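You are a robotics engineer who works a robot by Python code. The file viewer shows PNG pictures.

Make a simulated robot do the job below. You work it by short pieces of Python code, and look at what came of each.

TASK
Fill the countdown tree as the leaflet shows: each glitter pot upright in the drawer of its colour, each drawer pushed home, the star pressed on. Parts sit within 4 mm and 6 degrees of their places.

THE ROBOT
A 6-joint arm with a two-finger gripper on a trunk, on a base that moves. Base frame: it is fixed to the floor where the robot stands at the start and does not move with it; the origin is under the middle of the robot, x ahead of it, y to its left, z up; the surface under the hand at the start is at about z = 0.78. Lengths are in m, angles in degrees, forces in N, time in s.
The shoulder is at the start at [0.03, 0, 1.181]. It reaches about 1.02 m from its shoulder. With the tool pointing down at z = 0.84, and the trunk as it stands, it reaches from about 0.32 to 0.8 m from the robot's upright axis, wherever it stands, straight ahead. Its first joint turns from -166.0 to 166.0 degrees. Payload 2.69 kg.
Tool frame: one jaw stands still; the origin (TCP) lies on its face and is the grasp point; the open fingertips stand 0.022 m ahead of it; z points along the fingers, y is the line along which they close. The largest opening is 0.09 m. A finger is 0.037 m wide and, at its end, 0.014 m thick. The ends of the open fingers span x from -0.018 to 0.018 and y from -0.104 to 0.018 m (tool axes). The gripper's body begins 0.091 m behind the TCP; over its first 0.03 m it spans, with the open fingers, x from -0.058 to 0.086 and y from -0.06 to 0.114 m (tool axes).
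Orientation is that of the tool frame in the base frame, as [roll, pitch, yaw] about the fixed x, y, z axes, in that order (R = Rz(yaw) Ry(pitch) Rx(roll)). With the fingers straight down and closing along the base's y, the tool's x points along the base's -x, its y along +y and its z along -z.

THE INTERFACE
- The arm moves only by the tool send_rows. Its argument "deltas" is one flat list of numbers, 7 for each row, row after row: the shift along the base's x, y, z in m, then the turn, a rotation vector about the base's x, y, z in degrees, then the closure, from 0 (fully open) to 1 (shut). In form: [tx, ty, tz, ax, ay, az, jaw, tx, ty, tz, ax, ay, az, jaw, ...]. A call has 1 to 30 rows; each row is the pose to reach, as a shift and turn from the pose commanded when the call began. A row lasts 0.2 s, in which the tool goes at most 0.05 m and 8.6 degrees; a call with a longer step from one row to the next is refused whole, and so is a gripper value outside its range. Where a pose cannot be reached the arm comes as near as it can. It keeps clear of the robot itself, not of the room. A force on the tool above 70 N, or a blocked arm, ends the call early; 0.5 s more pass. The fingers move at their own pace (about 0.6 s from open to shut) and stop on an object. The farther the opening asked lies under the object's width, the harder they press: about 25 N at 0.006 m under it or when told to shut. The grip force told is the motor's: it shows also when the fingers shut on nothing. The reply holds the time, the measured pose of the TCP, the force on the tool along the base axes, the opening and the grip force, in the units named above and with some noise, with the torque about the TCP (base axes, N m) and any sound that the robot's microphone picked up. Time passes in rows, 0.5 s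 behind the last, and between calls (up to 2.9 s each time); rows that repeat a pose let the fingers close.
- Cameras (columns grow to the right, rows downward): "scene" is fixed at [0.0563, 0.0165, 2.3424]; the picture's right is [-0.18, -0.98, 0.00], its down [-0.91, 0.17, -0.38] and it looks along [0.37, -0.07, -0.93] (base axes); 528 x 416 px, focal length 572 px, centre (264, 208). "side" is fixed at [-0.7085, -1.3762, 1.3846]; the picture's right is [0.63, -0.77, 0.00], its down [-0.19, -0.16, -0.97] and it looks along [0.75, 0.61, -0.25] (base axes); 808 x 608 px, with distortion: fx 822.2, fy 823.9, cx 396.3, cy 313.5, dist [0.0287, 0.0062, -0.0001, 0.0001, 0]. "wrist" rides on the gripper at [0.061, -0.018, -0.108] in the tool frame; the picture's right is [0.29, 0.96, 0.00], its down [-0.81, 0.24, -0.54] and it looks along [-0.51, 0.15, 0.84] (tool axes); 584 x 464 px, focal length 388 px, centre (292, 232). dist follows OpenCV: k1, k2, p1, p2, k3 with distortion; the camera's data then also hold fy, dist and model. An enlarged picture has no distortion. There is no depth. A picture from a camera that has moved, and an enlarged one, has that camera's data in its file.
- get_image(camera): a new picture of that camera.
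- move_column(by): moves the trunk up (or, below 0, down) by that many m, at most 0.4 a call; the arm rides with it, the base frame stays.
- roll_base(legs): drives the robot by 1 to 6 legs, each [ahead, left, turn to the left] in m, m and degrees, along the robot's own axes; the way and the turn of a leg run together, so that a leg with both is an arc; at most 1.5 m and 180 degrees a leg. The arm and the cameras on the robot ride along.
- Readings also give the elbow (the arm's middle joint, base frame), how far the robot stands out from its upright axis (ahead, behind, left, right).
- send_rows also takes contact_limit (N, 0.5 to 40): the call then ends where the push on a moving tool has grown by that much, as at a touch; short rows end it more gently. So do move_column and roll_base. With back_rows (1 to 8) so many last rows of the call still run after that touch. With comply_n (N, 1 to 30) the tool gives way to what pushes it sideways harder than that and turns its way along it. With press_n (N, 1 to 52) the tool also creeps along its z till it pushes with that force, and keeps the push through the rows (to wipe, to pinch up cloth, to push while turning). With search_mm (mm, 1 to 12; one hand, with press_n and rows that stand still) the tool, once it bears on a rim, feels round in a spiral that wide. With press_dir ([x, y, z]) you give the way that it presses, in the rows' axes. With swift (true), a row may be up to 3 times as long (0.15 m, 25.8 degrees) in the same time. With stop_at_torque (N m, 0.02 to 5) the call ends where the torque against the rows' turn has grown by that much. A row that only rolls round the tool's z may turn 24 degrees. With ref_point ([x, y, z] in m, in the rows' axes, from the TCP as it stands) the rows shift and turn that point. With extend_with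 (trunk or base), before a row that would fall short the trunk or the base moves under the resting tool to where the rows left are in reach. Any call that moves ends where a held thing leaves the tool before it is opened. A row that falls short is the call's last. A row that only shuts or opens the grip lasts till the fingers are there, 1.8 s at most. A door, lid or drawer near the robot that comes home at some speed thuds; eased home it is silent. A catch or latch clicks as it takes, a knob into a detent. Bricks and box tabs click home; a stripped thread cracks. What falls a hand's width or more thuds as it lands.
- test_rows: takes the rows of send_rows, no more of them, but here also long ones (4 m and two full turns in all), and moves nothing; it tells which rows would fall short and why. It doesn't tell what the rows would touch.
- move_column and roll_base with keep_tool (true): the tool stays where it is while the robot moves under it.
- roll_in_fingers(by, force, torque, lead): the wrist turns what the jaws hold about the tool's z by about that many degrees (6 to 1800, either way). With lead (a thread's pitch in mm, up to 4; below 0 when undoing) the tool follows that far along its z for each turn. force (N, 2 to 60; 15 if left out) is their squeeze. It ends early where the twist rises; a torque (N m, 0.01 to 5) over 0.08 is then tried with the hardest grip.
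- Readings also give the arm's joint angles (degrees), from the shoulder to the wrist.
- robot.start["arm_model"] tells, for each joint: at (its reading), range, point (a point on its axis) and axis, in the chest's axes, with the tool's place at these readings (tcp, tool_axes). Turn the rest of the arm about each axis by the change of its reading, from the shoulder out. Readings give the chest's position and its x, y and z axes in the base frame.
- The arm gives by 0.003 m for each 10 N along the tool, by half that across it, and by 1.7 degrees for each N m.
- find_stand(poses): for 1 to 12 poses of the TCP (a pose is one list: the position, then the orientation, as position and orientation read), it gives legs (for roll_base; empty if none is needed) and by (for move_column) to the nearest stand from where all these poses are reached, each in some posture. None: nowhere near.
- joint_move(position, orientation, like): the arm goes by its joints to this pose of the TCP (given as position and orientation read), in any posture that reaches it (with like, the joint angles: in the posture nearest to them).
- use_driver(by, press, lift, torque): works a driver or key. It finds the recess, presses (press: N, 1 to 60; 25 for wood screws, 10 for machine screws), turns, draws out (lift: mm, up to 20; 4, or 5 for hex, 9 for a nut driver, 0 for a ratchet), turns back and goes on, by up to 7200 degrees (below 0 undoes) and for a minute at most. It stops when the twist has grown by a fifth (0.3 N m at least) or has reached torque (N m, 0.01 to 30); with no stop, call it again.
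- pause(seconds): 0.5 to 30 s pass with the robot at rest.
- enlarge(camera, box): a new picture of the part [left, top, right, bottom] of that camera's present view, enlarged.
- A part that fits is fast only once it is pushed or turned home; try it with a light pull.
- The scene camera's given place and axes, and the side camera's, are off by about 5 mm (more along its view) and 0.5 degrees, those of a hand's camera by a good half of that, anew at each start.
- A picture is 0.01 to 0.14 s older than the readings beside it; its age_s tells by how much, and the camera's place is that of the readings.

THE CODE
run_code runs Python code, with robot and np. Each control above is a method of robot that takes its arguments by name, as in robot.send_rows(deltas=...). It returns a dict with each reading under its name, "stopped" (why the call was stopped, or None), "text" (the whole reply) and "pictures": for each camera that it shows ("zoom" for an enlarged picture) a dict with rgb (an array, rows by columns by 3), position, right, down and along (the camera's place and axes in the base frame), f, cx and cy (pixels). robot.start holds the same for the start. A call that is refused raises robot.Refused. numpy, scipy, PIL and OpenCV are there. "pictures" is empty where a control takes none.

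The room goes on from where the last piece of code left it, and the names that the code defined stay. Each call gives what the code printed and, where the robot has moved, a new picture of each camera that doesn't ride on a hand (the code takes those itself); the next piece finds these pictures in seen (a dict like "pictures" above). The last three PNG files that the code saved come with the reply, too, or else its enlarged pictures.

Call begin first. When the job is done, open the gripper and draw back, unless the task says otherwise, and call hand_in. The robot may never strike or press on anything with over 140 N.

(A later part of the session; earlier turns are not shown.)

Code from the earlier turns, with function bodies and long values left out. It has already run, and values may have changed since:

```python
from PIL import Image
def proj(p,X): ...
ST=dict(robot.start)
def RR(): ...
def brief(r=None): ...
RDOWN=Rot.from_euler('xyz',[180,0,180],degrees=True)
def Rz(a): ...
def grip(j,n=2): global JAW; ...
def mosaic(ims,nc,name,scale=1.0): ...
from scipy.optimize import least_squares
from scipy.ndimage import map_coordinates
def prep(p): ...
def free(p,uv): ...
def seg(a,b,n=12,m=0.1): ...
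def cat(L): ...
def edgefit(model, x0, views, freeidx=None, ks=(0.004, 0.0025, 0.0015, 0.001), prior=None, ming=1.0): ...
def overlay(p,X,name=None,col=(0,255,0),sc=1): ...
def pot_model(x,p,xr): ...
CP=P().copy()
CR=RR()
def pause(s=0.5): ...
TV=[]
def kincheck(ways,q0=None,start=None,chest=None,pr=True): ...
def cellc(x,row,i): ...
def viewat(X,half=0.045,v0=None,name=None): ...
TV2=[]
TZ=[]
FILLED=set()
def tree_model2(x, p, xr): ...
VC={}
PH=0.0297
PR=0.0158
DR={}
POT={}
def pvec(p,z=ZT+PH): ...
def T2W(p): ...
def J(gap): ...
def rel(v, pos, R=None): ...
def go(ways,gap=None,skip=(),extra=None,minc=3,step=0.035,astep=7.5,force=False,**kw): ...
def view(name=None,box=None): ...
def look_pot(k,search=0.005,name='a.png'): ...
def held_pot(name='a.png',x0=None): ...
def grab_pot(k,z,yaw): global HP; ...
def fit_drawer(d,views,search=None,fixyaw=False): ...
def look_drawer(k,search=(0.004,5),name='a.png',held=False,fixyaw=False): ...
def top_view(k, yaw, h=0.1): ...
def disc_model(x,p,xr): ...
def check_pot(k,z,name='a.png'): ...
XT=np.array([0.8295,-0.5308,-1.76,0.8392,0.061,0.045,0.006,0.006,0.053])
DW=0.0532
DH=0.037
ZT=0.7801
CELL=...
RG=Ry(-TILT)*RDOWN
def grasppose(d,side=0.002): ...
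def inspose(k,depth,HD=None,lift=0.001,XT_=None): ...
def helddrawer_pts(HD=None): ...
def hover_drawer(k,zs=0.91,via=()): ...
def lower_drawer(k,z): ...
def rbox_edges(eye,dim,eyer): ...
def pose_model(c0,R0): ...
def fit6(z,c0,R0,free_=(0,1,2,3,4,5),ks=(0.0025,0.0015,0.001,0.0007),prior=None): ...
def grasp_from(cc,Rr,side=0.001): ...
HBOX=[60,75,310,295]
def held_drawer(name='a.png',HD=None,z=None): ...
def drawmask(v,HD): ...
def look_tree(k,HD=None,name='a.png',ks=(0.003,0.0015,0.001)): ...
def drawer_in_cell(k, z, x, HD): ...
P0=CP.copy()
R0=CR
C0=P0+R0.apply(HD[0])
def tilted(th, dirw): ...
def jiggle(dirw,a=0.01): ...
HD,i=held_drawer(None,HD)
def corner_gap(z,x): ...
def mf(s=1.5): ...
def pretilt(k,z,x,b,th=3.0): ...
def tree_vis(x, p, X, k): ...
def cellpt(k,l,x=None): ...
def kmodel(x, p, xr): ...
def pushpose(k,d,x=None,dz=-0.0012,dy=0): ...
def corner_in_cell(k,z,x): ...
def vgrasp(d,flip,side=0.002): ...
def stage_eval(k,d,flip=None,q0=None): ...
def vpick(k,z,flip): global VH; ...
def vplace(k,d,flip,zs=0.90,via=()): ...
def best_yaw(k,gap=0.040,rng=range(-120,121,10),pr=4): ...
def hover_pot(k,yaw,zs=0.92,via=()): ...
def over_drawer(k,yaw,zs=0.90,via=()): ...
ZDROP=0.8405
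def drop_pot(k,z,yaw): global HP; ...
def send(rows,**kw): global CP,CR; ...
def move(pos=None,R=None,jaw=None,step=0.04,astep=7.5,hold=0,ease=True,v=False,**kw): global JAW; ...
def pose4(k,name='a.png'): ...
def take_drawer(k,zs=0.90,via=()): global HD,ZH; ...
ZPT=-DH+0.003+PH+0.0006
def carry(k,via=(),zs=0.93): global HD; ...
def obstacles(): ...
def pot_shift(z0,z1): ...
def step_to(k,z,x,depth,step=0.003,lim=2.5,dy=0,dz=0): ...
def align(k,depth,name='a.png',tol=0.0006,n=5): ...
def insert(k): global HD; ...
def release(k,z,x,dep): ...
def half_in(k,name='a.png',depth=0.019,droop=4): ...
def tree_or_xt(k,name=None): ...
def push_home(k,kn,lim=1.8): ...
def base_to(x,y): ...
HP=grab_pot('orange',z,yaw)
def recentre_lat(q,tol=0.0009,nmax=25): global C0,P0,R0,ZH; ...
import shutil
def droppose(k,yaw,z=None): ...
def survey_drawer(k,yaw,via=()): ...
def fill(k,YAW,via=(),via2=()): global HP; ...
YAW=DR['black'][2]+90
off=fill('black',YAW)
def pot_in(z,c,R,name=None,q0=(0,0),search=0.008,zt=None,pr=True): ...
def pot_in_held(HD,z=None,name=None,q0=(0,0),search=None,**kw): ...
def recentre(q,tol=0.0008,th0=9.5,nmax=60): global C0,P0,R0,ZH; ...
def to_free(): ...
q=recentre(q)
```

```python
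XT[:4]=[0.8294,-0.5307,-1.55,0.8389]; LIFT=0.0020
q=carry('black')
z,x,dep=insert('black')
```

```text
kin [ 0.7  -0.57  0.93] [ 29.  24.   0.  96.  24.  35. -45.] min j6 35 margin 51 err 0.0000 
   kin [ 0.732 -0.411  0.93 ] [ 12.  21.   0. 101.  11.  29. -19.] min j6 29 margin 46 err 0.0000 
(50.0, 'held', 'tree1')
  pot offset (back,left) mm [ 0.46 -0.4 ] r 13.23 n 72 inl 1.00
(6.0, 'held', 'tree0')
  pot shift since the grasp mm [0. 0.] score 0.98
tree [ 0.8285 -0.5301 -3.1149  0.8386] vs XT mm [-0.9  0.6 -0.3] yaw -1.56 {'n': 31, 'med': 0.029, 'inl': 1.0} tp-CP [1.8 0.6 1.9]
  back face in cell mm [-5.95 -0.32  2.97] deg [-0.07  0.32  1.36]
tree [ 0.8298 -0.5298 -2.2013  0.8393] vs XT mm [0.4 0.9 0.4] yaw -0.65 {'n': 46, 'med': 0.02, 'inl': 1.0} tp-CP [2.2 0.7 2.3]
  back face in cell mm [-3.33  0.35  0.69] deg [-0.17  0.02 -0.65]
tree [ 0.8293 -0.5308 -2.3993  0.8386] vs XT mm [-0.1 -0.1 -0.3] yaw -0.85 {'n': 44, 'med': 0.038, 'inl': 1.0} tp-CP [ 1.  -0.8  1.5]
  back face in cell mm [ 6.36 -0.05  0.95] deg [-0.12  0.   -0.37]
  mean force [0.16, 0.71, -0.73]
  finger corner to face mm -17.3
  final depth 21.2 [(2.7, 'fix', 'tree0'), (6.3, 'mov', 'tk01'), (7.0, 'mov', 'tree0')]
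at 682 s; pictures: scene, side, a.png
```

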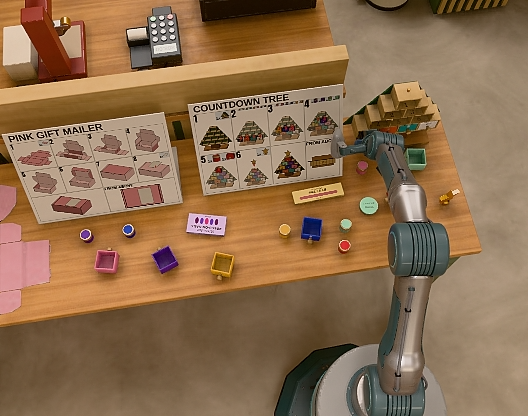

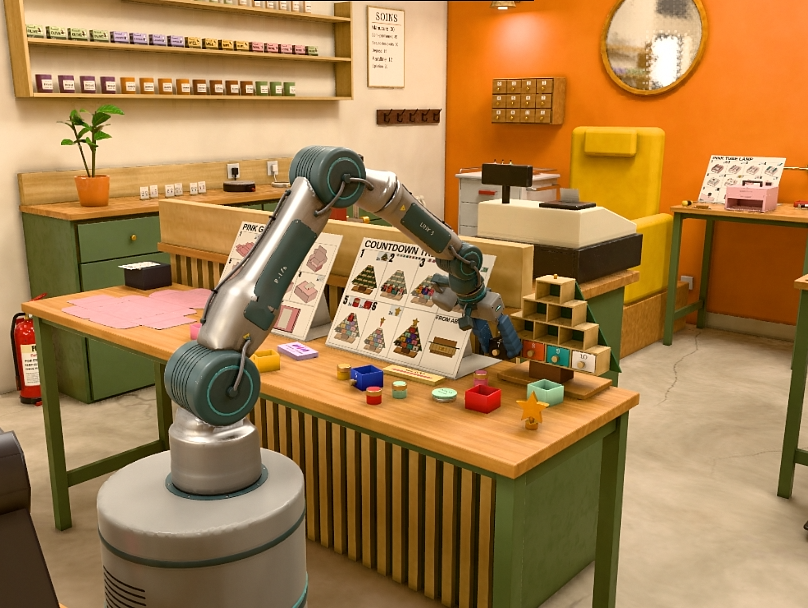

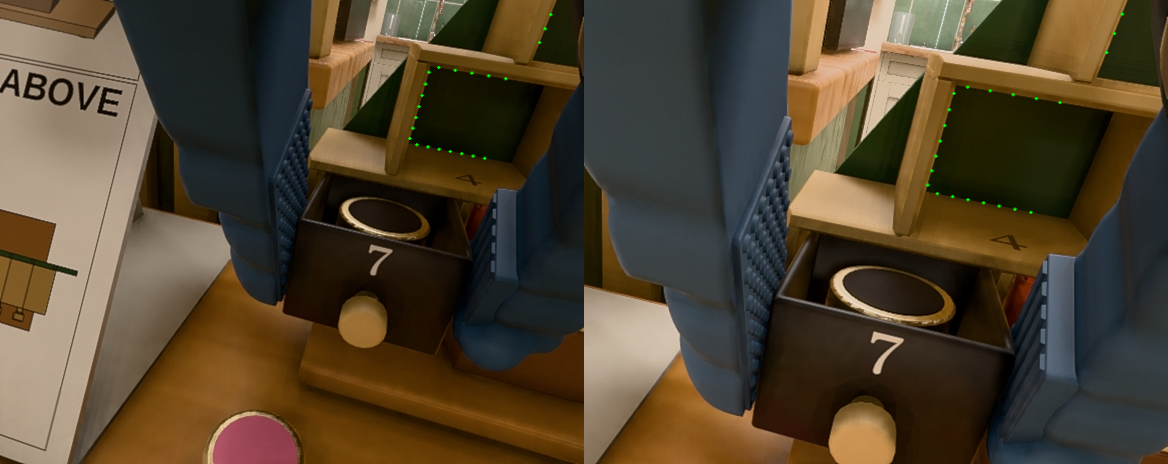

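```python
def ray_hits(eye,X,lo,hi):
    d=X-eye
    with np.errstate(divide='ignore',invalid='ignore'):
        t0=(lo-eye)/d;t1=(hi-eye)/d
    tn=np.minimum(t0,t1).max(1);tf=np.maximum(t0,t1).min(1)
    return (tn<tf)&(tn<0.985)&(tf>0)
def outer_edges(x):
    x0,y0,yaw,z0,pw,ph,tw,tb,D=x; L=[];meta=[]
    for r in range(4):
        h=(4-r)*pw/2+tw/2; zt=z0+(r+1)*ph; hu=(3-r)*pw/2+tw/2 if r<3 else 0
        for s in (1,-1):
            L.append(seg([D,s*hu,zt],[D,s*h,zt],8,0.12)); meta+=[(0,s,h,zt)]*8
            L.append(seg([0.0015,s*h,zt-ph+0.002],[0.0015,s*h,zt-0.004],10,0.08)); meta+=[(1,s,h,zt)]*10
            L.append(seg([0.002,s*(h-0.001),zt-0.0004],[D,s*(h-0.001),zt-0.0004],10,0.08)); meta+=[(2,s,h,zt)]*10
    return (*cat(L),np.array(meta))
OE=outer_edges(XT); USE=(0,1,2)
def tree_model3(x,p,xr):
    key=('o',id(p),xr.tobytes())
    if key not in VC:
        X,T,m=outer_edges(xr); eye=Rz(xr[2]).inv().apply(p['position']-[xr[0],xr[1],0]); vis=np.isin(m[:,0],USE)
        vis&=np.where(m[:,0]==0,eye[2]>m[:,3]+0.012,m[:,1]*eye[1]<m[:,2]-0.006)&np.where(m[:,0]==2,eye[2]>m[:,3]+0.012,True)
        for r in range(4):
            h=(4-r)*xr[4]/2+xr[6]/2; e=0.0015*np.array([0,1,1])
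            lo=np.array([0,-h,xr[3]+r*xr[5]-0.006]);hi=np.array([xr[8],h,xr[3]+(r+1)*xr[5]]); own=np.isclose(m[:,3],hi[2])
            vis&=own|~ray_hits(eye,X,lo-e,hi+e)
        VC[key]=vis
    X,T,_=outer_edges(x) if np.any(x[3:]!=XT[3:]) else outer_edges(XT)
    vis=VC[key]; R=Rz(x[2]); A,B=tree_model2(x,p,xr) if len(FILLED)<10 else (np.zeros((0,3)),np.zeros((0,3)))
    return np.vstack([A,R.apply(X[vis])+[x[0],x[1],0]]),np.vstack([B,R.apply(T[vis])])
# check the new edges on the early views of the empty tree
sv=set(FILLED); FILLED.clear()
for USE in ((),(0,),(1,),(2,),(0,1,2)):
    out=[]
    for vv in [[TV2[1],TZ[1]],[TV2[2],TZ[2]],[TV2[3],TZ[3]],[TV[4]]]:
        VC.clear(); xa,i=edgefit(tree_model2,XT,vv,freeidx=[0,1,2,3],ks=(0.002,0.001))
        if USE:
            n2=[len(tree_model2(xa,p,xa)[0]) for p in vv]
            def mo(x,p,xr):
                X,T=tree_model3(x,p,xr); n=len(tree_model2(x,p,xr)[0]); return X[n:],T[n:]
            try:
                xb,i=edgefit(mo,xa,vv,freeidx=[0,1,3],ks=(0.0015,0.001),prior=lambda y:(y-xa)[[0,1,3]]*1000*0.3); out.append((((xb-xa)[[0,1,3]]*1000).round(2).tolist(),i['n'],i['med']))
            except Exception as e: out.append('none')
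    print(USE,out)
FILLED.update(sv); USE=(0,1,2); VC.clear()
```

```text
() []
(0,) [([0.04, -0.0, 0.09], 23, 0.056), ([-0.09, 0.0, 0.39], 13, 0.054), ([0.46, -0.01, 0.15], 26, 0.128), ([0.49, -0.01, 0.22], 41, 0.042)]
(1,) [([-0.8, -0.05, 0.0], 58, 0.228), ([0.0, 0.0, 0.0], 3, 0.0), ([0.16, 0.02, -0.0], 88, 0.134), ([0.4, -0.05, 0.0], 38, 0.13)]
(2,) [([-0.01, -0.48, 1.02], 43, 0.094), ([0.0, 0.0, 0.0], 3, 0.0), ([0.01, 0.45, 1.53], 39, 0.048), ([-0.02, -0.85, 1.3], 37, 0.114)]
(0, 1, 2) [([-0.93, -0.18, 0.99], 118, 0.251), ([0.03, -0.0, 0.36], 13, 0.012), ([0.07, 0.03, 1.05], 146, 0.182), ([0.09, -0.13, 0.5], 112, 0.208)]
at 682 s; pictures: none, as the robot has not moved
```

```python
def outer_edges(x):
    x0,y0,yaw,z0,pw,ph,tw,tb,D=x; L=[];meta=[]
    for r in range(4):
        h=(4-r)*pw/2+tw/2; zt=z0+(r+1)*ph; hu=(3-r)*pw/2+tw/2 if r<3 else 0
        for s in (1,-1):
            L.append(seg([D,s*hu,zt],[D,s*h,zt],8,0.12)); meta+=[(0,s,h,zt)]*8
            L.append(seg([0.0015,s*h,zt-ph+0.002],[0.0015,s*h,zt-0.004],10,0.08)); meta+=[(1,s,h,zt)]*10
            L.append(seg([0.002,s*h,zt],[D,s*h,zt],10,0.08)); meta+=[(2,s,h,zt)]*10
    return (*cat(L),np.array(meta))
sv=set(FILLED); FILLED.clear()
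for USE in ((2,),(0,1,2)):
    out=[]
    for vv in [[TV2[1],TZ[1]],[TV2[3],TZ[3]],[TV[4]]]:
        VC.clear(); xa,i=edgefit(tree_model2,XT,vv,freeidx=[0,1,2,3],ks=(0.002,0.001))
        xb,i=edgefit(mo,xa,vv,freeidx=[0,1,3],ks=(0.0015,0.001),prior=lambda y:(y-xa)[[0,1,3]]*1000*0.3); out.append((((xb-xa)[[0,1,3]]*1000).round(2).tolist(),i['n'],i['med']))
    print(USE,out)
FILLED.update(sv); USE=(0,1,2); VC.clear()
def look_tree(k,HD=None,name='a.png',ks=(0.0025,0.0015,0.001)):
    pause(); v=view(); r,i=CELL[k]
    z=viewat(T2W([0.0,cellc(XT,r,i),XT[3]+r*XT[5]+(0.045 if r<3 else 0.02)]),0.065,v)
    if HD is not None: drawmask(v,HD); drawmask(z,HD)
    VC.clear(); x,inf=edgefit(tree_model3,XT,[v,z],freeidx=[0,1,2,3],ks=ks,prior=lambda y:np.r_[(y-XT)[[0,1,3]]*1000*0.12,np.full(6,(y-XT)[2]*0.7)])
    print('tree vs XT mm',((x-XT)[[0,1,3]]*1000).round(1),'yaw %.2f'%(x-XT)[2],inf,'tp-CP',((z['tp']-CP)*1000).round(1))
    if name: mosaic([overlay(q,tree_model3(x,q,x)[0][free(q,proj(q,tree_model3(x,q,x)[0]))])[::-1,::-1] for q in (v,z)],2,name)
    return z,x,inf
z,x,inf=look_tree('black',HD); b,a=drawer_in_cell('black',z,x,HD)
```

```text
(2,) [([0.0, 0.09, 0.21], 44, 0.123), ([0.01, 0.23, 0.15], 39, 0.026), ([-0.0, -0.05, 0.14], 37, 0.133)]
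(0, 1, 2) [([-0.75, -0.0, 0.19], 119, 0.14), ([0.17, 0.06, 0.13], 147, 0.133), ([0.49, -0.05, 0.2], 110, 0.125)]
tree vs XT mm [ 0.6 -0.1 -0.3] yaw 0.02 {'n': 83, 'med': 0.033, 'inl': 1.0} tp-CP [ 0.9 -0.8  1.5]
  back face in cell mm [ 6.98 -0.18  0.96] deg [-0.15 -0.02 -1.23]
at 682 s; pictures: scene, side, a.png
```

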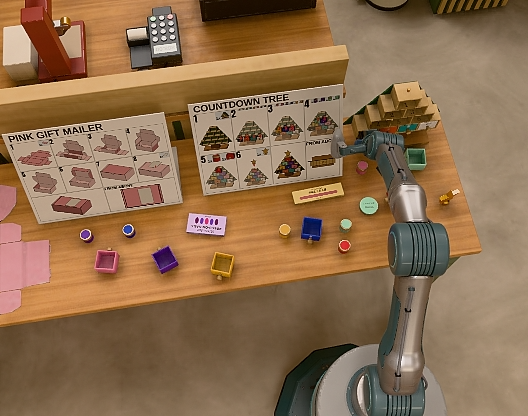

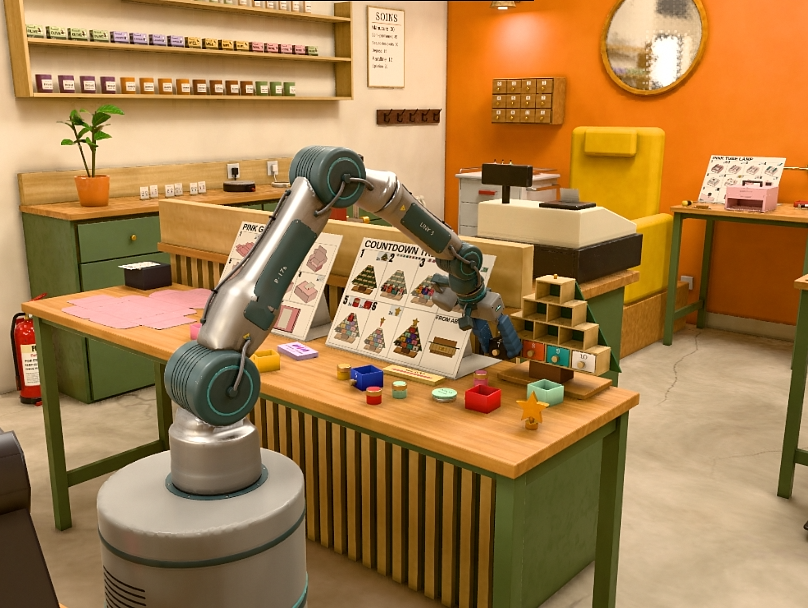

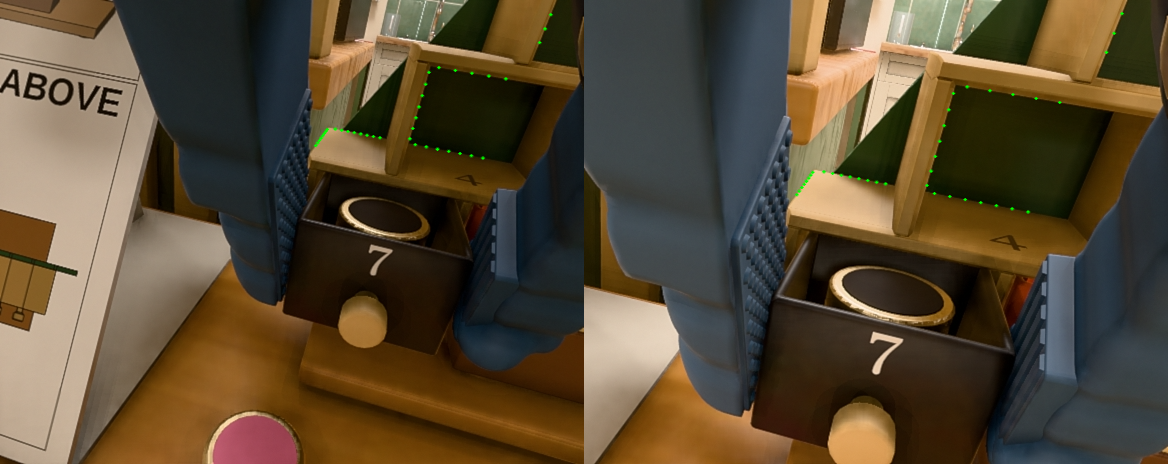

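```python
back=z['tp']+z['tR'].apply(HD[0]+HD[1].apply([DW/2,0,-DH/2])); Rr=Rz(1.1)
move(rel(z,back+Rr.apply(z['tp']-back)+[0,0.0004,0]),Rr*CR,step=0.001,astep=0.5,contact_limit=2.5)
z,x,inf=look_tree('black',HD,name=None); b,a=drawer_in_cell('black',z,x,HD); g=corner_gap(z,x); dep=b[0]-g-0.0025
z,x,kn,q=release('black',z,x,dep)
shutil.copy('a.png','c.png')
assert np.linalg.norm(q)<0.0025
push_home('black',kn)
```

```text
tree vs XT mm [0.8 0.9 0.9] yaw -0.00 {'n': 85, 'med': 0.033, 'inl': 1.0} tp-CP [1.5 0.  2.5]
  back face in cell mm [ 7.12 -0.26  1.02] deg [ 0.05 -0.36 -0.52]
  finger corner to face mm -16.5
tree vs XT mm [0.3 1.  1. ] yaw 0.01 {'n': 75, 'med': 0.041, 'inl': 1.0} tp-CP [ 1.  -0.   2.5]
  back face in cell mm [21.24  0.16  0.88] deg [ 0.05 -0.42 -0.57]
  finger corner to face mm -2.4
  mean force [0.0, 0.05, -0.59]
(28.6, 'fix', 'leaflet')
tree vs XT mm [-0.1 -0.3  0. ] yaw -0.00 {'n': 115, 'med': 0.07, 'inl': 0.92} tp-CP [ 0.9 -1.4  2.2]
  half in: knob face mm [-46.8  -0.2  -2.5] deg [ 0.  -3.2  0. ] {'n': 79, 'med': 0.093, 'inl': 0.94}
  pot offset mm [ 1.1 -0.1] {'n': 55, 'med': 0.084, 'inl': 1.0}
(25.1, 'fix', 'p_pink')
tree vs XT mm [-0.4 -1.2  0.3] yaw -0.00 {'n': 71, 'med': 0.061, 'inl': 1.0} tp-CP [ 1.3 -1.5  1.2]
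  corner vs knob axis mm [-55.1  -0.4   0. ]
tree vs XT mm [0.5 0.4 0.8] yaw -0.00 {'n': 53, 'med': 0.05, 'inl': 0.98} tp-CP [ 2.3 -0.7  2.2]
  corner vs knob axis mm [-17.   -0.9  -0.2]
STOP: stopped in row 12: the force on the tool changed by as much 
t=709.3 p=[0.7896, -0.4446, 0.865] o=[-179.8, 29.8, 178.3] F=[-0.9, -0.3, -0.1] M=[0.03, -0.01, 0.0] gap=0.0138 gf=0.0 stop=stopped in row 12: the force on the tool changed by as much as was asked; the commanded pose now lies on the row's line, as far along as the tool got
tree vs XT mm [-0.2  1.  -0.1] yaw 0.01 {'n': 50, 'med': 0.02, 'inl': 0.98} tp-CP [ 0.1 -0.   0. ]
  corner vs knob axis mm [-13.5  -1.    0.3]
  mean force [-1.11, 0.24, 0.43]
tree vs XT mm [-0.3  0.4 -0.7] yaw 0.03 {'n': 127, 'med': 0.067, 'inl': 1.0} tp-CP [ 0.4 -0.  -1.2]
felt the back: True
at 716 s; pictures: scene, side, b.png, c.png, a.png
```

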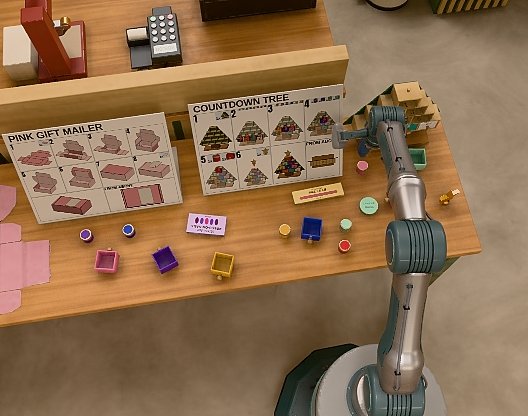

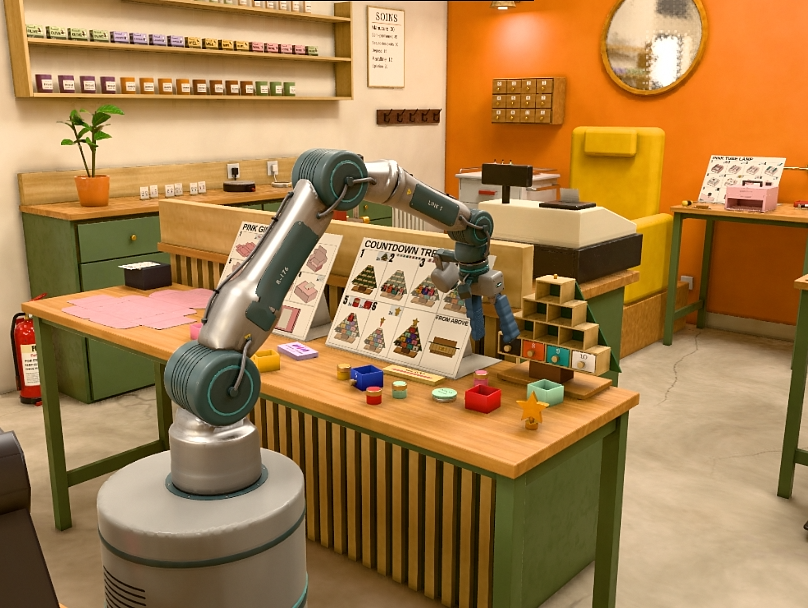

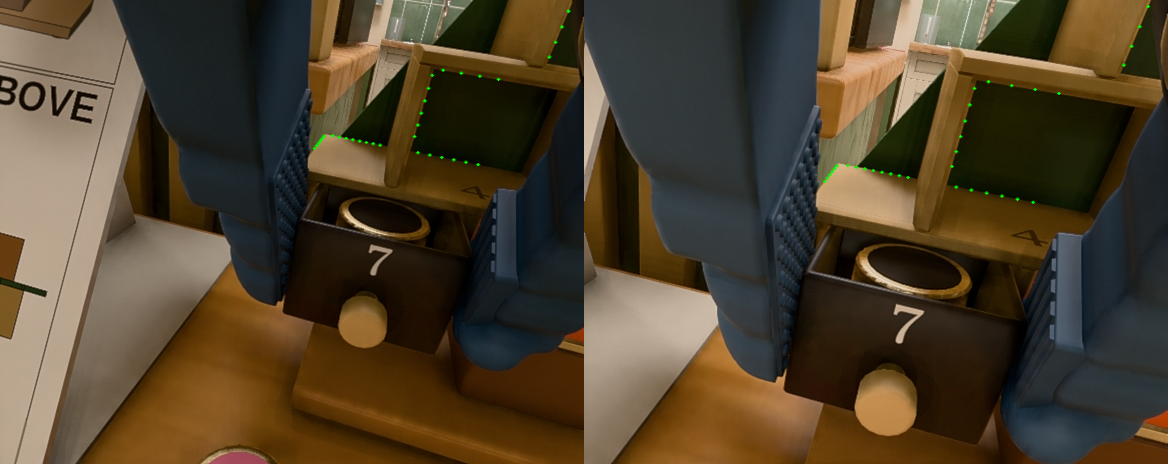

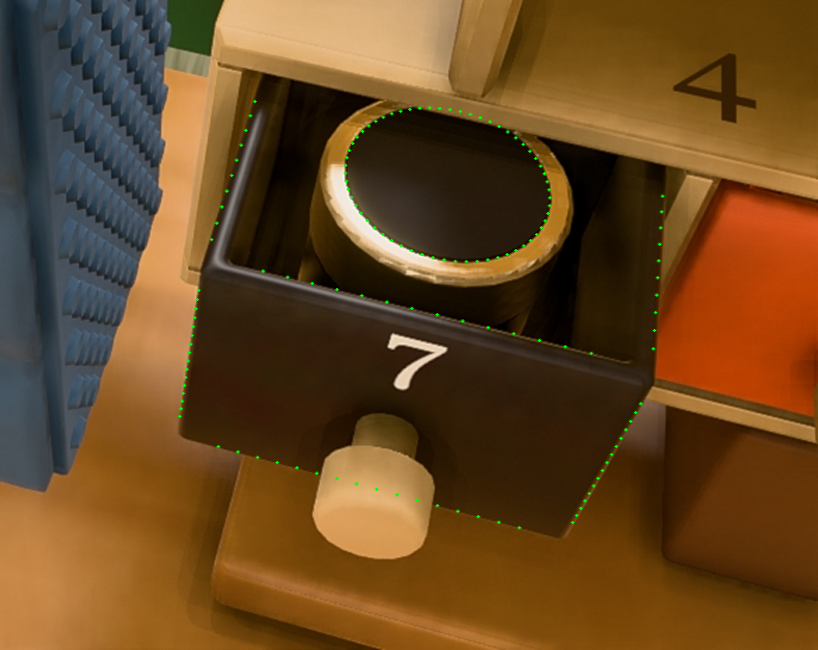

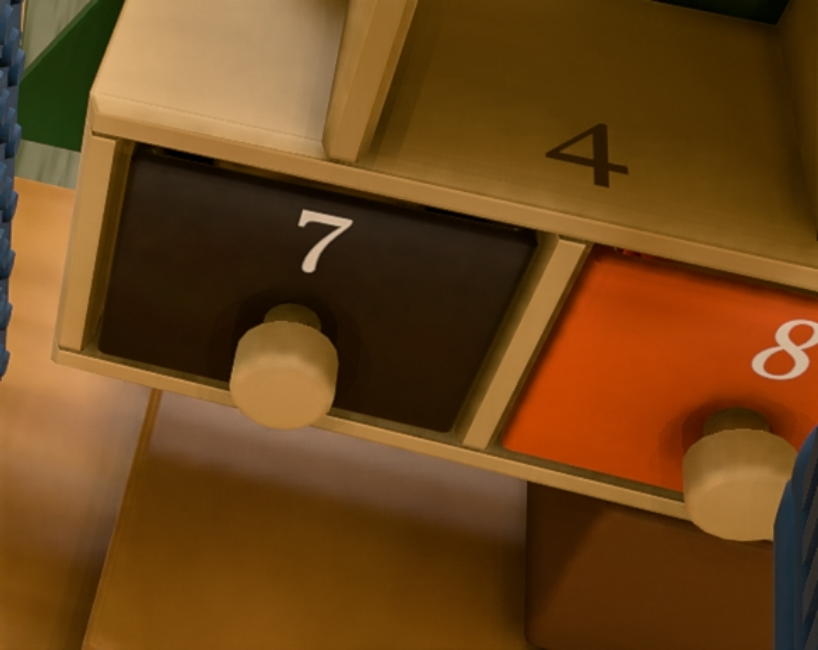

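```python
def vhover(k,flip,zs=0.92,via=()):
    p,R=vgrasp(DR[k],flip)
    print(go([(np.r_[CP[:2],max(zs,CP[2])],CR),*via,(np.r_[p[:2],zs],R),(p+[0,0,0.045],R)],gap=0.064,step=0.03))
    return look_drawer(k)
def park():
    bx,by,h=ST['robot x, y, heading']
    go([(np.r_[CP[:2]-([0.04,0] if CP[0]>0.7 else [0,0]),max(CP[2],0.96)],CR),([0.57,by,0.98],RDOWN)],step=0.03)
STG=np.array([0.545,-0.075,-40.0])
print(stage_eval('pink',STG,True))
park(); base_to(0.09,0.02)
z=vhover('pink',True)
zc=vpick('pink',z,True)
z=vplace('pink',STG,True,via=[(np.array([0.55,0.15,0.91]),Rz(60)*RDOWN)])
```

```text
((18.2, 'fix', 'd_yellow'), (37.1, 'mov', 'd_yellow'), array([-44.,  27.,   0., 113., -44.,  46., 118.]), 2.717005799042014e-06)
[0.0852, 0.0256, 0.3] t=722.1 p=[0.5826, 0.0215, 0.9808] o=[179.9, 0.0, -180.0] F=[-0.4, -0.3, 0.3] M=[0.02, -0.03, 0.05] gap=0.0697 gf=0.2 stop=None
(17.1, 'fix', 'd_pink')
drawer pink [  0.5958   0.3645 165.9813] {'n': 92, 'med': 0.075, 'inl': 1.0} moved [0.0005 0.0007 0.2667] tp-CP [-0.0011  0.0017  0.0011] in tool [-0.0018 -0.0291  0.0402]
[(44.6, 'fix', 'p_purple'), (59.9, 'mov', 'p_blue')]
drawer pink [  0.595    0.3634 166.294 ] {'n': 80, 'med': 0.304, 'inl': 0.81} moved [-0.0008 -0.0011  0.3128] tp-CP [-0.0015  0.0015 -0.0005] in tool [ 0.0001 -0.0296 -0.0076]
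t=735.0 p=[0.6018, 0.391, 0.8119] o=[-179.7, -0.1, 166.4] F=[-0.1, 0.1, -0.5] M=[0.01, -0.02, -0.02] gap=0.0537 gf=24.2 stop=None
(8.0, 'held', 'table')
STOP: stopped in row 8: the force on the tool changed by as much a
t=749.4 p=[0.5272, -0.0943, 0.813] o=[179.9, -0.1, -40.3] F=[0.1, -0.5, 1.3] M=[0.0, -0.07, 0.0] gap=0.0537 gf=23.2 stop=stopped in row 8: the force on the tool changed by as much as was asked; the commanded pose now lies on the row's line, as far along as the tool got
drawer pink [  0.5445  -0.0741 -40.1694] {'n': 92, 'med': 0.073, 'inl': 1.0} moved [-0.0005  0.0009 -0.1694] tp-CP [-0.0009 -0.0011 -0.0003] in tool [ 0.0005 -0.0295  0.0442]
at 754 s; pictures: scene, side, b.png, a.png
```

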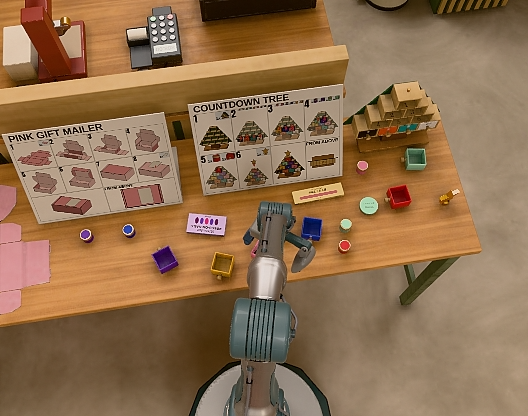

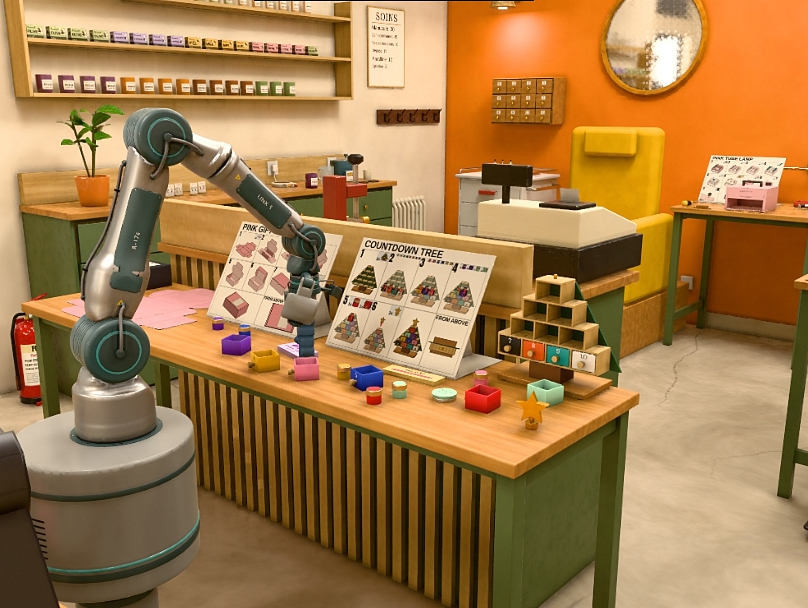

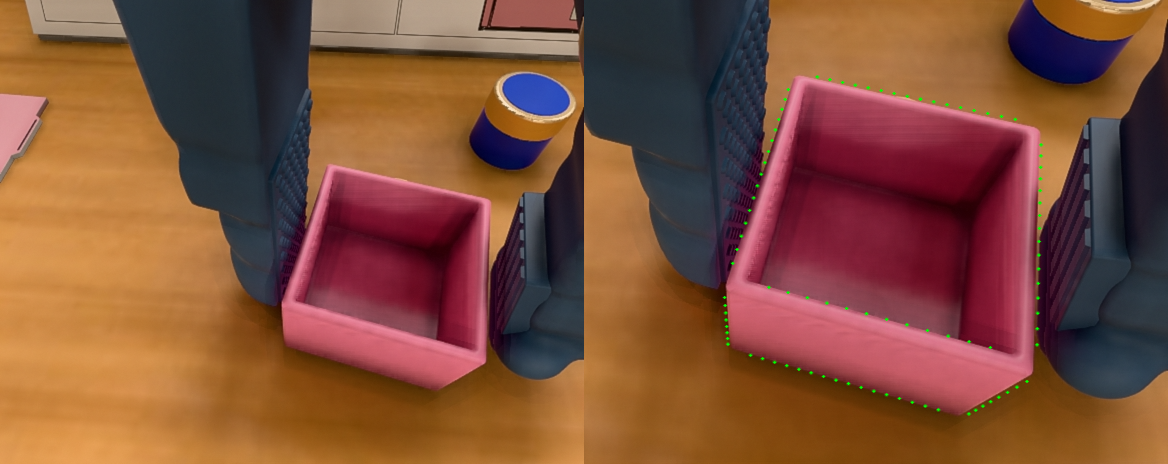

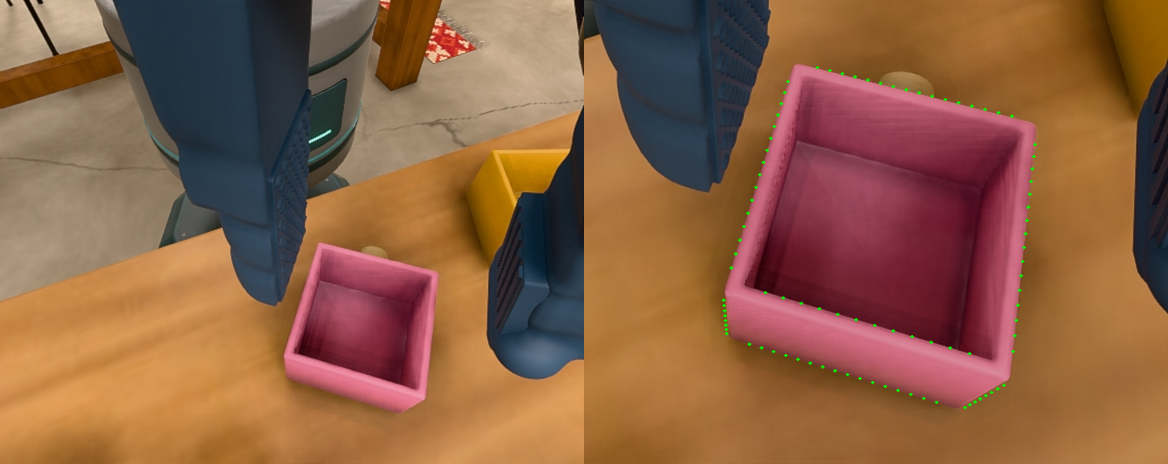

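```python
def potpose(q,yaw,z=None,side=0.0015):
    R=Rz(yaw)*RDOWN; return np.array([q[0],q[1],ZT+PH+0.002 if z is None else z])+R.apply([0,PR+side,0]),R
def pot3(k):
    z=look_pot(k,0.003); x,i=edgefit(pot_model,pvec(POT[k]),[z],freeidx=[0,1,2],ks=(0.001,0.0007))
    t=z['tR'].inv().apply(x[:3]-z['tp']); print('   free-height fit in tool',t,i)
    if abs(x[2]-ZT-PH)>0.003: t=z['tR'].inv().apply(np.r_[POT[k],ZT+PH]-z['tp'])
    return z,t
def grab_pot(k,z,yaw):
    global HP
    p,R=potpose(POT[k],yaw,side=0.002)
    move(rel(z,p),R,step=0.005,contact_limit=3)
    if ST['stopped']: raise RuntimeError('touched')
    for it in range(3):
        z,t=pot3(k)
        if abs(t[0])<0.002 and -0.0185<t[1]<-0.0152 and 0.0008<t[2]<0.0029: break
        move(CP+z['tR'].apply(t-[0,-0.0168,0.0019]),step=0.002,contact_limit=3)
    grip(J(0.0365),1); grip(J(0.033),1); grip(J(0.0285),3); print(brief())
    if not(0.0295<ST['finger_gap']<0.033 and ST['grasp_force']>6): raise RuntimeError('grip odd')
    POT.pop(k); move(CP+[0,0,0.012],step=0.005); HP=held_pot(None,[0,-0.0154,0.002,0,0])
    return HP
go([(CP+[0,0,0.08],CR),([0.56,-0.02,0.97],Rz(60)*RDOWN)],step=0.03); park(); base_to(0.08,-0.30)
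YAW=DR['pink'][2]+90
off=fill('pink',YAW,via2=[(np.array([0.66,-0.30,0.90]),Rz(60)*RDOWN)])
```

```text
[0.0859, -0.2971, 0.8] t=764.3 p=[0.5656, -0.2926, 0.9796] o=[-179.8, -0.3, -179.9] F=[0.3, -0.5, 0.6] M=[-0.04, 0.02, -0.01] gap=0.0636 gf=0.1 stop=None
   20 (12.4, 'fix', 'leaflet')
(14.1, 'fix', 'p_pink')
pot pink [ 0.7536 -0.4135] {'n': 82, 'med': 0.13, 'inl': 0.98} moved [0.0002 0.0004] tp-CP [-0.0016 -0.0009 -0.0006] in tool [-0.002  -0.0167  0.0354]
pot pink [ 0.755  -0.4137] {'n': 79, 'med': 0.085, 'inl': 1.0} moved [ 0.0014 -0.0003] tp-CP [ 0.0001 -0.002   0.0017] in tool [-0.0001 -0.017   0.0043]
   free-height fit in tool [-0.0002 -0.017   0.0043] {'n': 79, 'med': 0.101, 'inl': 1.0}
pot pink [ 0.7535 -0.4132] {'n': 78, 'med': 0.153, 'inl': 0.96} moved [-0.0015  0.0005] tp-CP [-0.0013 -0.0008  0.0007] in tool [ 0.0005 -0.0174  0.0008]
   free-height fit in tool [-0.0002 -0.0174  0.0019] {'n': 80, 'med': 0.098, 'inl': 1.0}
t=775.9 p=[0.7483, -0.3963, 0.8106] o=[179.8, -0.1, -160.1] F=[1.4, -0.3, -0.6] M=[-0.01, 0.02, -0.02] gap=0.0321 gf=14.1 stop=None
held pot [-0.0002 -0.0154  0.0011  0.3488  0.3118] {'n': 69, 'med': 0.081, 'inl': 1.0}
(10.7, 'fix', 'leaflet')
drawer pink [  0.5449  -0.074  -40.1694] {'n': 53, 'med': 0.098, 'inl': 1.0} moved [0.0004 0.0001 0.    ] tp-CP [-0.0001 -0.0016  0.0004] in tool [-0.0011 -0.0161  0.0457]
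held pot [-0.0003 -0.0154  0.0013  0.2479  0.3316] {'n': 69, 'med': 0.085, 'inl': 1.0}
drawer pink [  0.5454  -0.0726 -40.1694] {'n': 44, 'med': 0.089, 'inl': 1.0} moved [0.0005 0.0014 0.    ] tp-CP [-0.001   0.0004  0.0011] in tool [-0.    -0.018  0.024]
drawer pink [  0.5452  -0.0728 -40.1694] {'n': 49, 'med': 0.281, 'inl': 0.98} moved [-0.0002 -0.0002  0.    ] tp-CP [-0.0006  0.0004  0.0006] in tool [ 0.001  -0.0164  0.0229]
t=791.7 p=[0.533, -0.0611, 0.8388] o=[179.9, -0.2, -129.9] F=[0.3, -0.7, -0.9] M=[0.03, 0.01, 0.0] gap=0.0337 gf=0.2 stop=None
drawer pink [  0.5468  -0.0739 -40.2591] {'n': 64, 'med': 0.148, 'inl': 1.0} moved [ 0.0016 -0.0011 -0.0897] tp-CP [ 0.0001 -0.0004  0.0014] in tool [ 0.0145 -0.0354  0.0664]
pot in drawer pink offset mm [6.5 0.6] {'n': 72, 'med': 0.107, 'inl': 0.83}
at 795 s; pictures: scene, side, b.png, a.png
```

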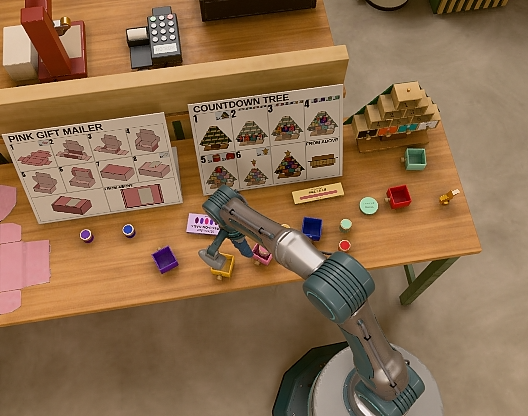

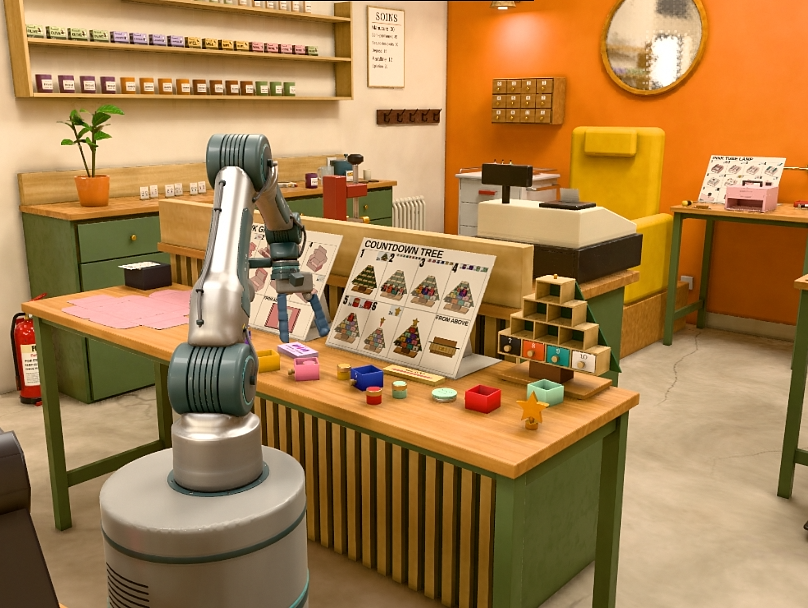

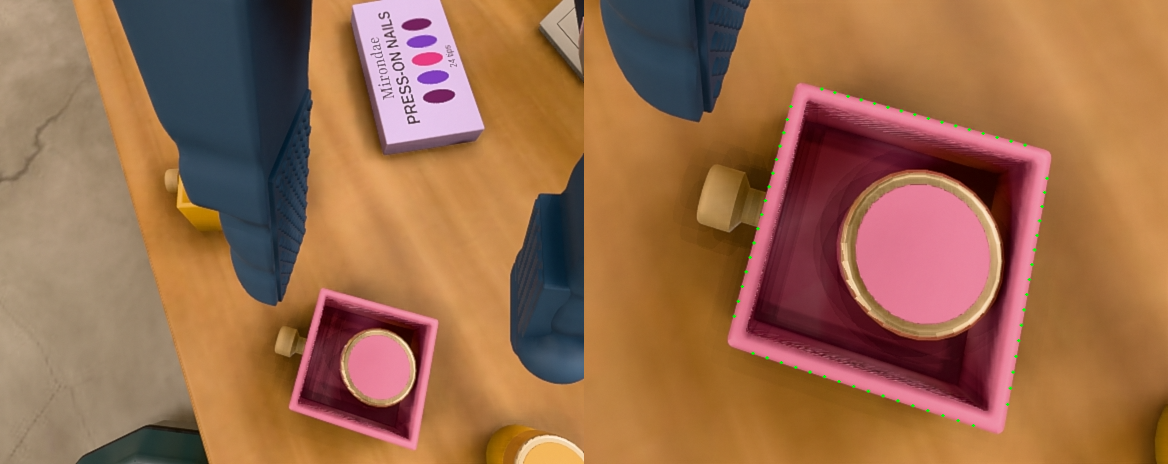

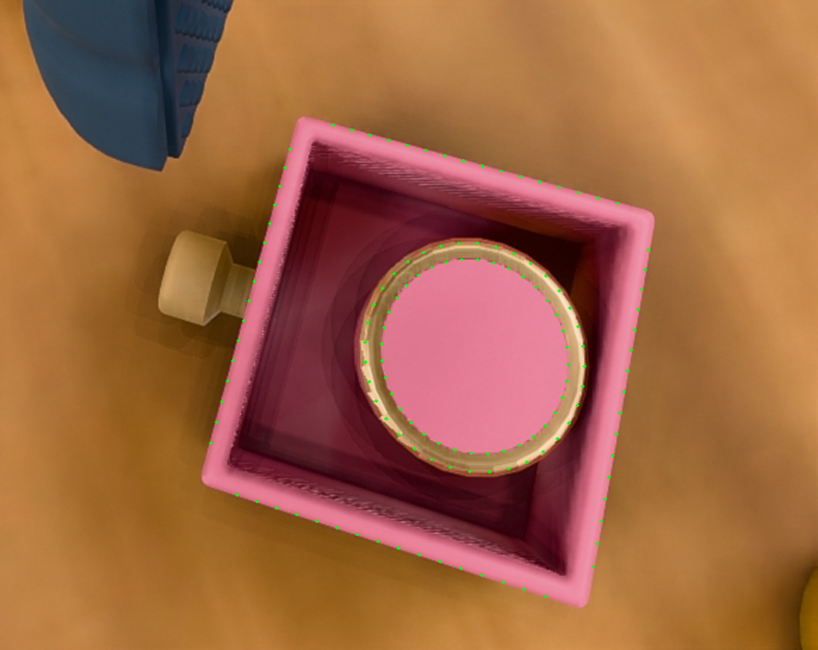

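```python
q=take_drawer('pink',via=[(np.array([0.56,-0.06,0.92]),Rz(0)*RDOWN)])
R=Rz(XT[2])*HD[1].inv()
W=[(np.r_[CP[:2],0.94],CR),(np.array([0.66,-0.30,0.95]),Rz(-15)*RG),(np.array([0.70,-0.57,0.95]),R)]
kincheck(W); print(go(W,extra=helddrawer_pts(HD),step=0.012,astep=2.5))
q=pot_in_held(HD,q0=q); q=recentre(q,th0=10)
```

```text
(8.3, 'fix', 'd_pink')
drawer pink shift [-0.3 -0.9  1.4] -0.03 {'n': 110, 'med': 0.091, 'inl': 1.0} tool vs grasp mm [-0.1  1.9 42.2] [-0.31  0.27  0.38]
[(17.5, 'fix', 'd_yellow'), (37.4, 'hous', 'd_yellow')]
drawer pink shift [ 0.1 -1.   0.1] -0.05 {'n': 95, 'med': 0.065, 'inl': 1.0} tool vs grasp mm [-0.2  2.9  1.4] [-0.11 -0.24 -0.06]
drawer pink shift [-0.4  0.1 -0. ] -0.47 {'n': 81, 'med': 0.054, 'inl': 1.0} tool vs grasp mm [ 0.7 -0.2 -0.9] [-0.11 -0.28  0.27]
t=810.7 p=[0.5449, -0.0385, 0.8109] o=[179.9, 29.8, 139.4] F=[0.6, -0.1, -0.4] M=[0.0, 0.01, -0.01] gap=0.0541 gf=24.2 stop=None
held drawer: off nominal mm [-0.86  0.92  1.29] deg [-0.38 -0.09 -0.33] {'n': 67, 'med': 0.047, 'inl': 1.0}
  pot offset (back,left) mm [6.62 0.29] r 13.13 n 72 inl 1.00
   kin [ 0.546 -0.038  0.94 ] [-44.  15.   0. 108. -36.  59. 104.] min j6 48 margin 33 err 0.0000 
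   kin [ 0.66 -0.3   0.95] [ -3.   9.   0. 115. -19.  29.  33.] min j6 29 margin 29 err 0.0000 
   kin [ 0.7  -0.57  0.95] [ 31.  23.   0.  95.  24.  38. -45.] min j6 27 margin 32 err 0.0000 
(27.9, 'fix', 'd_yellow')
  pot offset (back,left) mm [6.5  0.23] r 13.09 n 72 inl 1.00
10.0:(6.5,0.2) 10.2:(6.3,0.2) 10.2:(6.3,0.2) 10.5:(6.2,0.2) 10.8:(5.9,0.2) 10.8:(5.5,0.2) 10.8:(5.4,0.2) 11.0:(4.4,0.2) 10.3:(4.2,0.2) 10.3:(4.1,0.2) 10.3:(4.0,0.2) 10.6:(3.9,0.2) 10.6:(3.4,0.2) 10.6:(3.4,0.2) 10.8:(3.3,0.2) 11.1:(3.1,0.1) 11.1:(3.0,0.1) 11.1:(2.9,0.1) 11.1:(2.8,0.1) 11.1:(2.6,0.1) 11.1:(2.4,0.1) 11.1:(2.3,0.1) 11.1:(2.2,0.1) 11.1:(1.7,0.1) 11.1:(0.7,0.0)
  pot offset (back,left) mm [0.72 0.03] r 13.03 n 72 inl 1.00
at 864 s; pictures: scene, side, b.png, a.png, c.png
```

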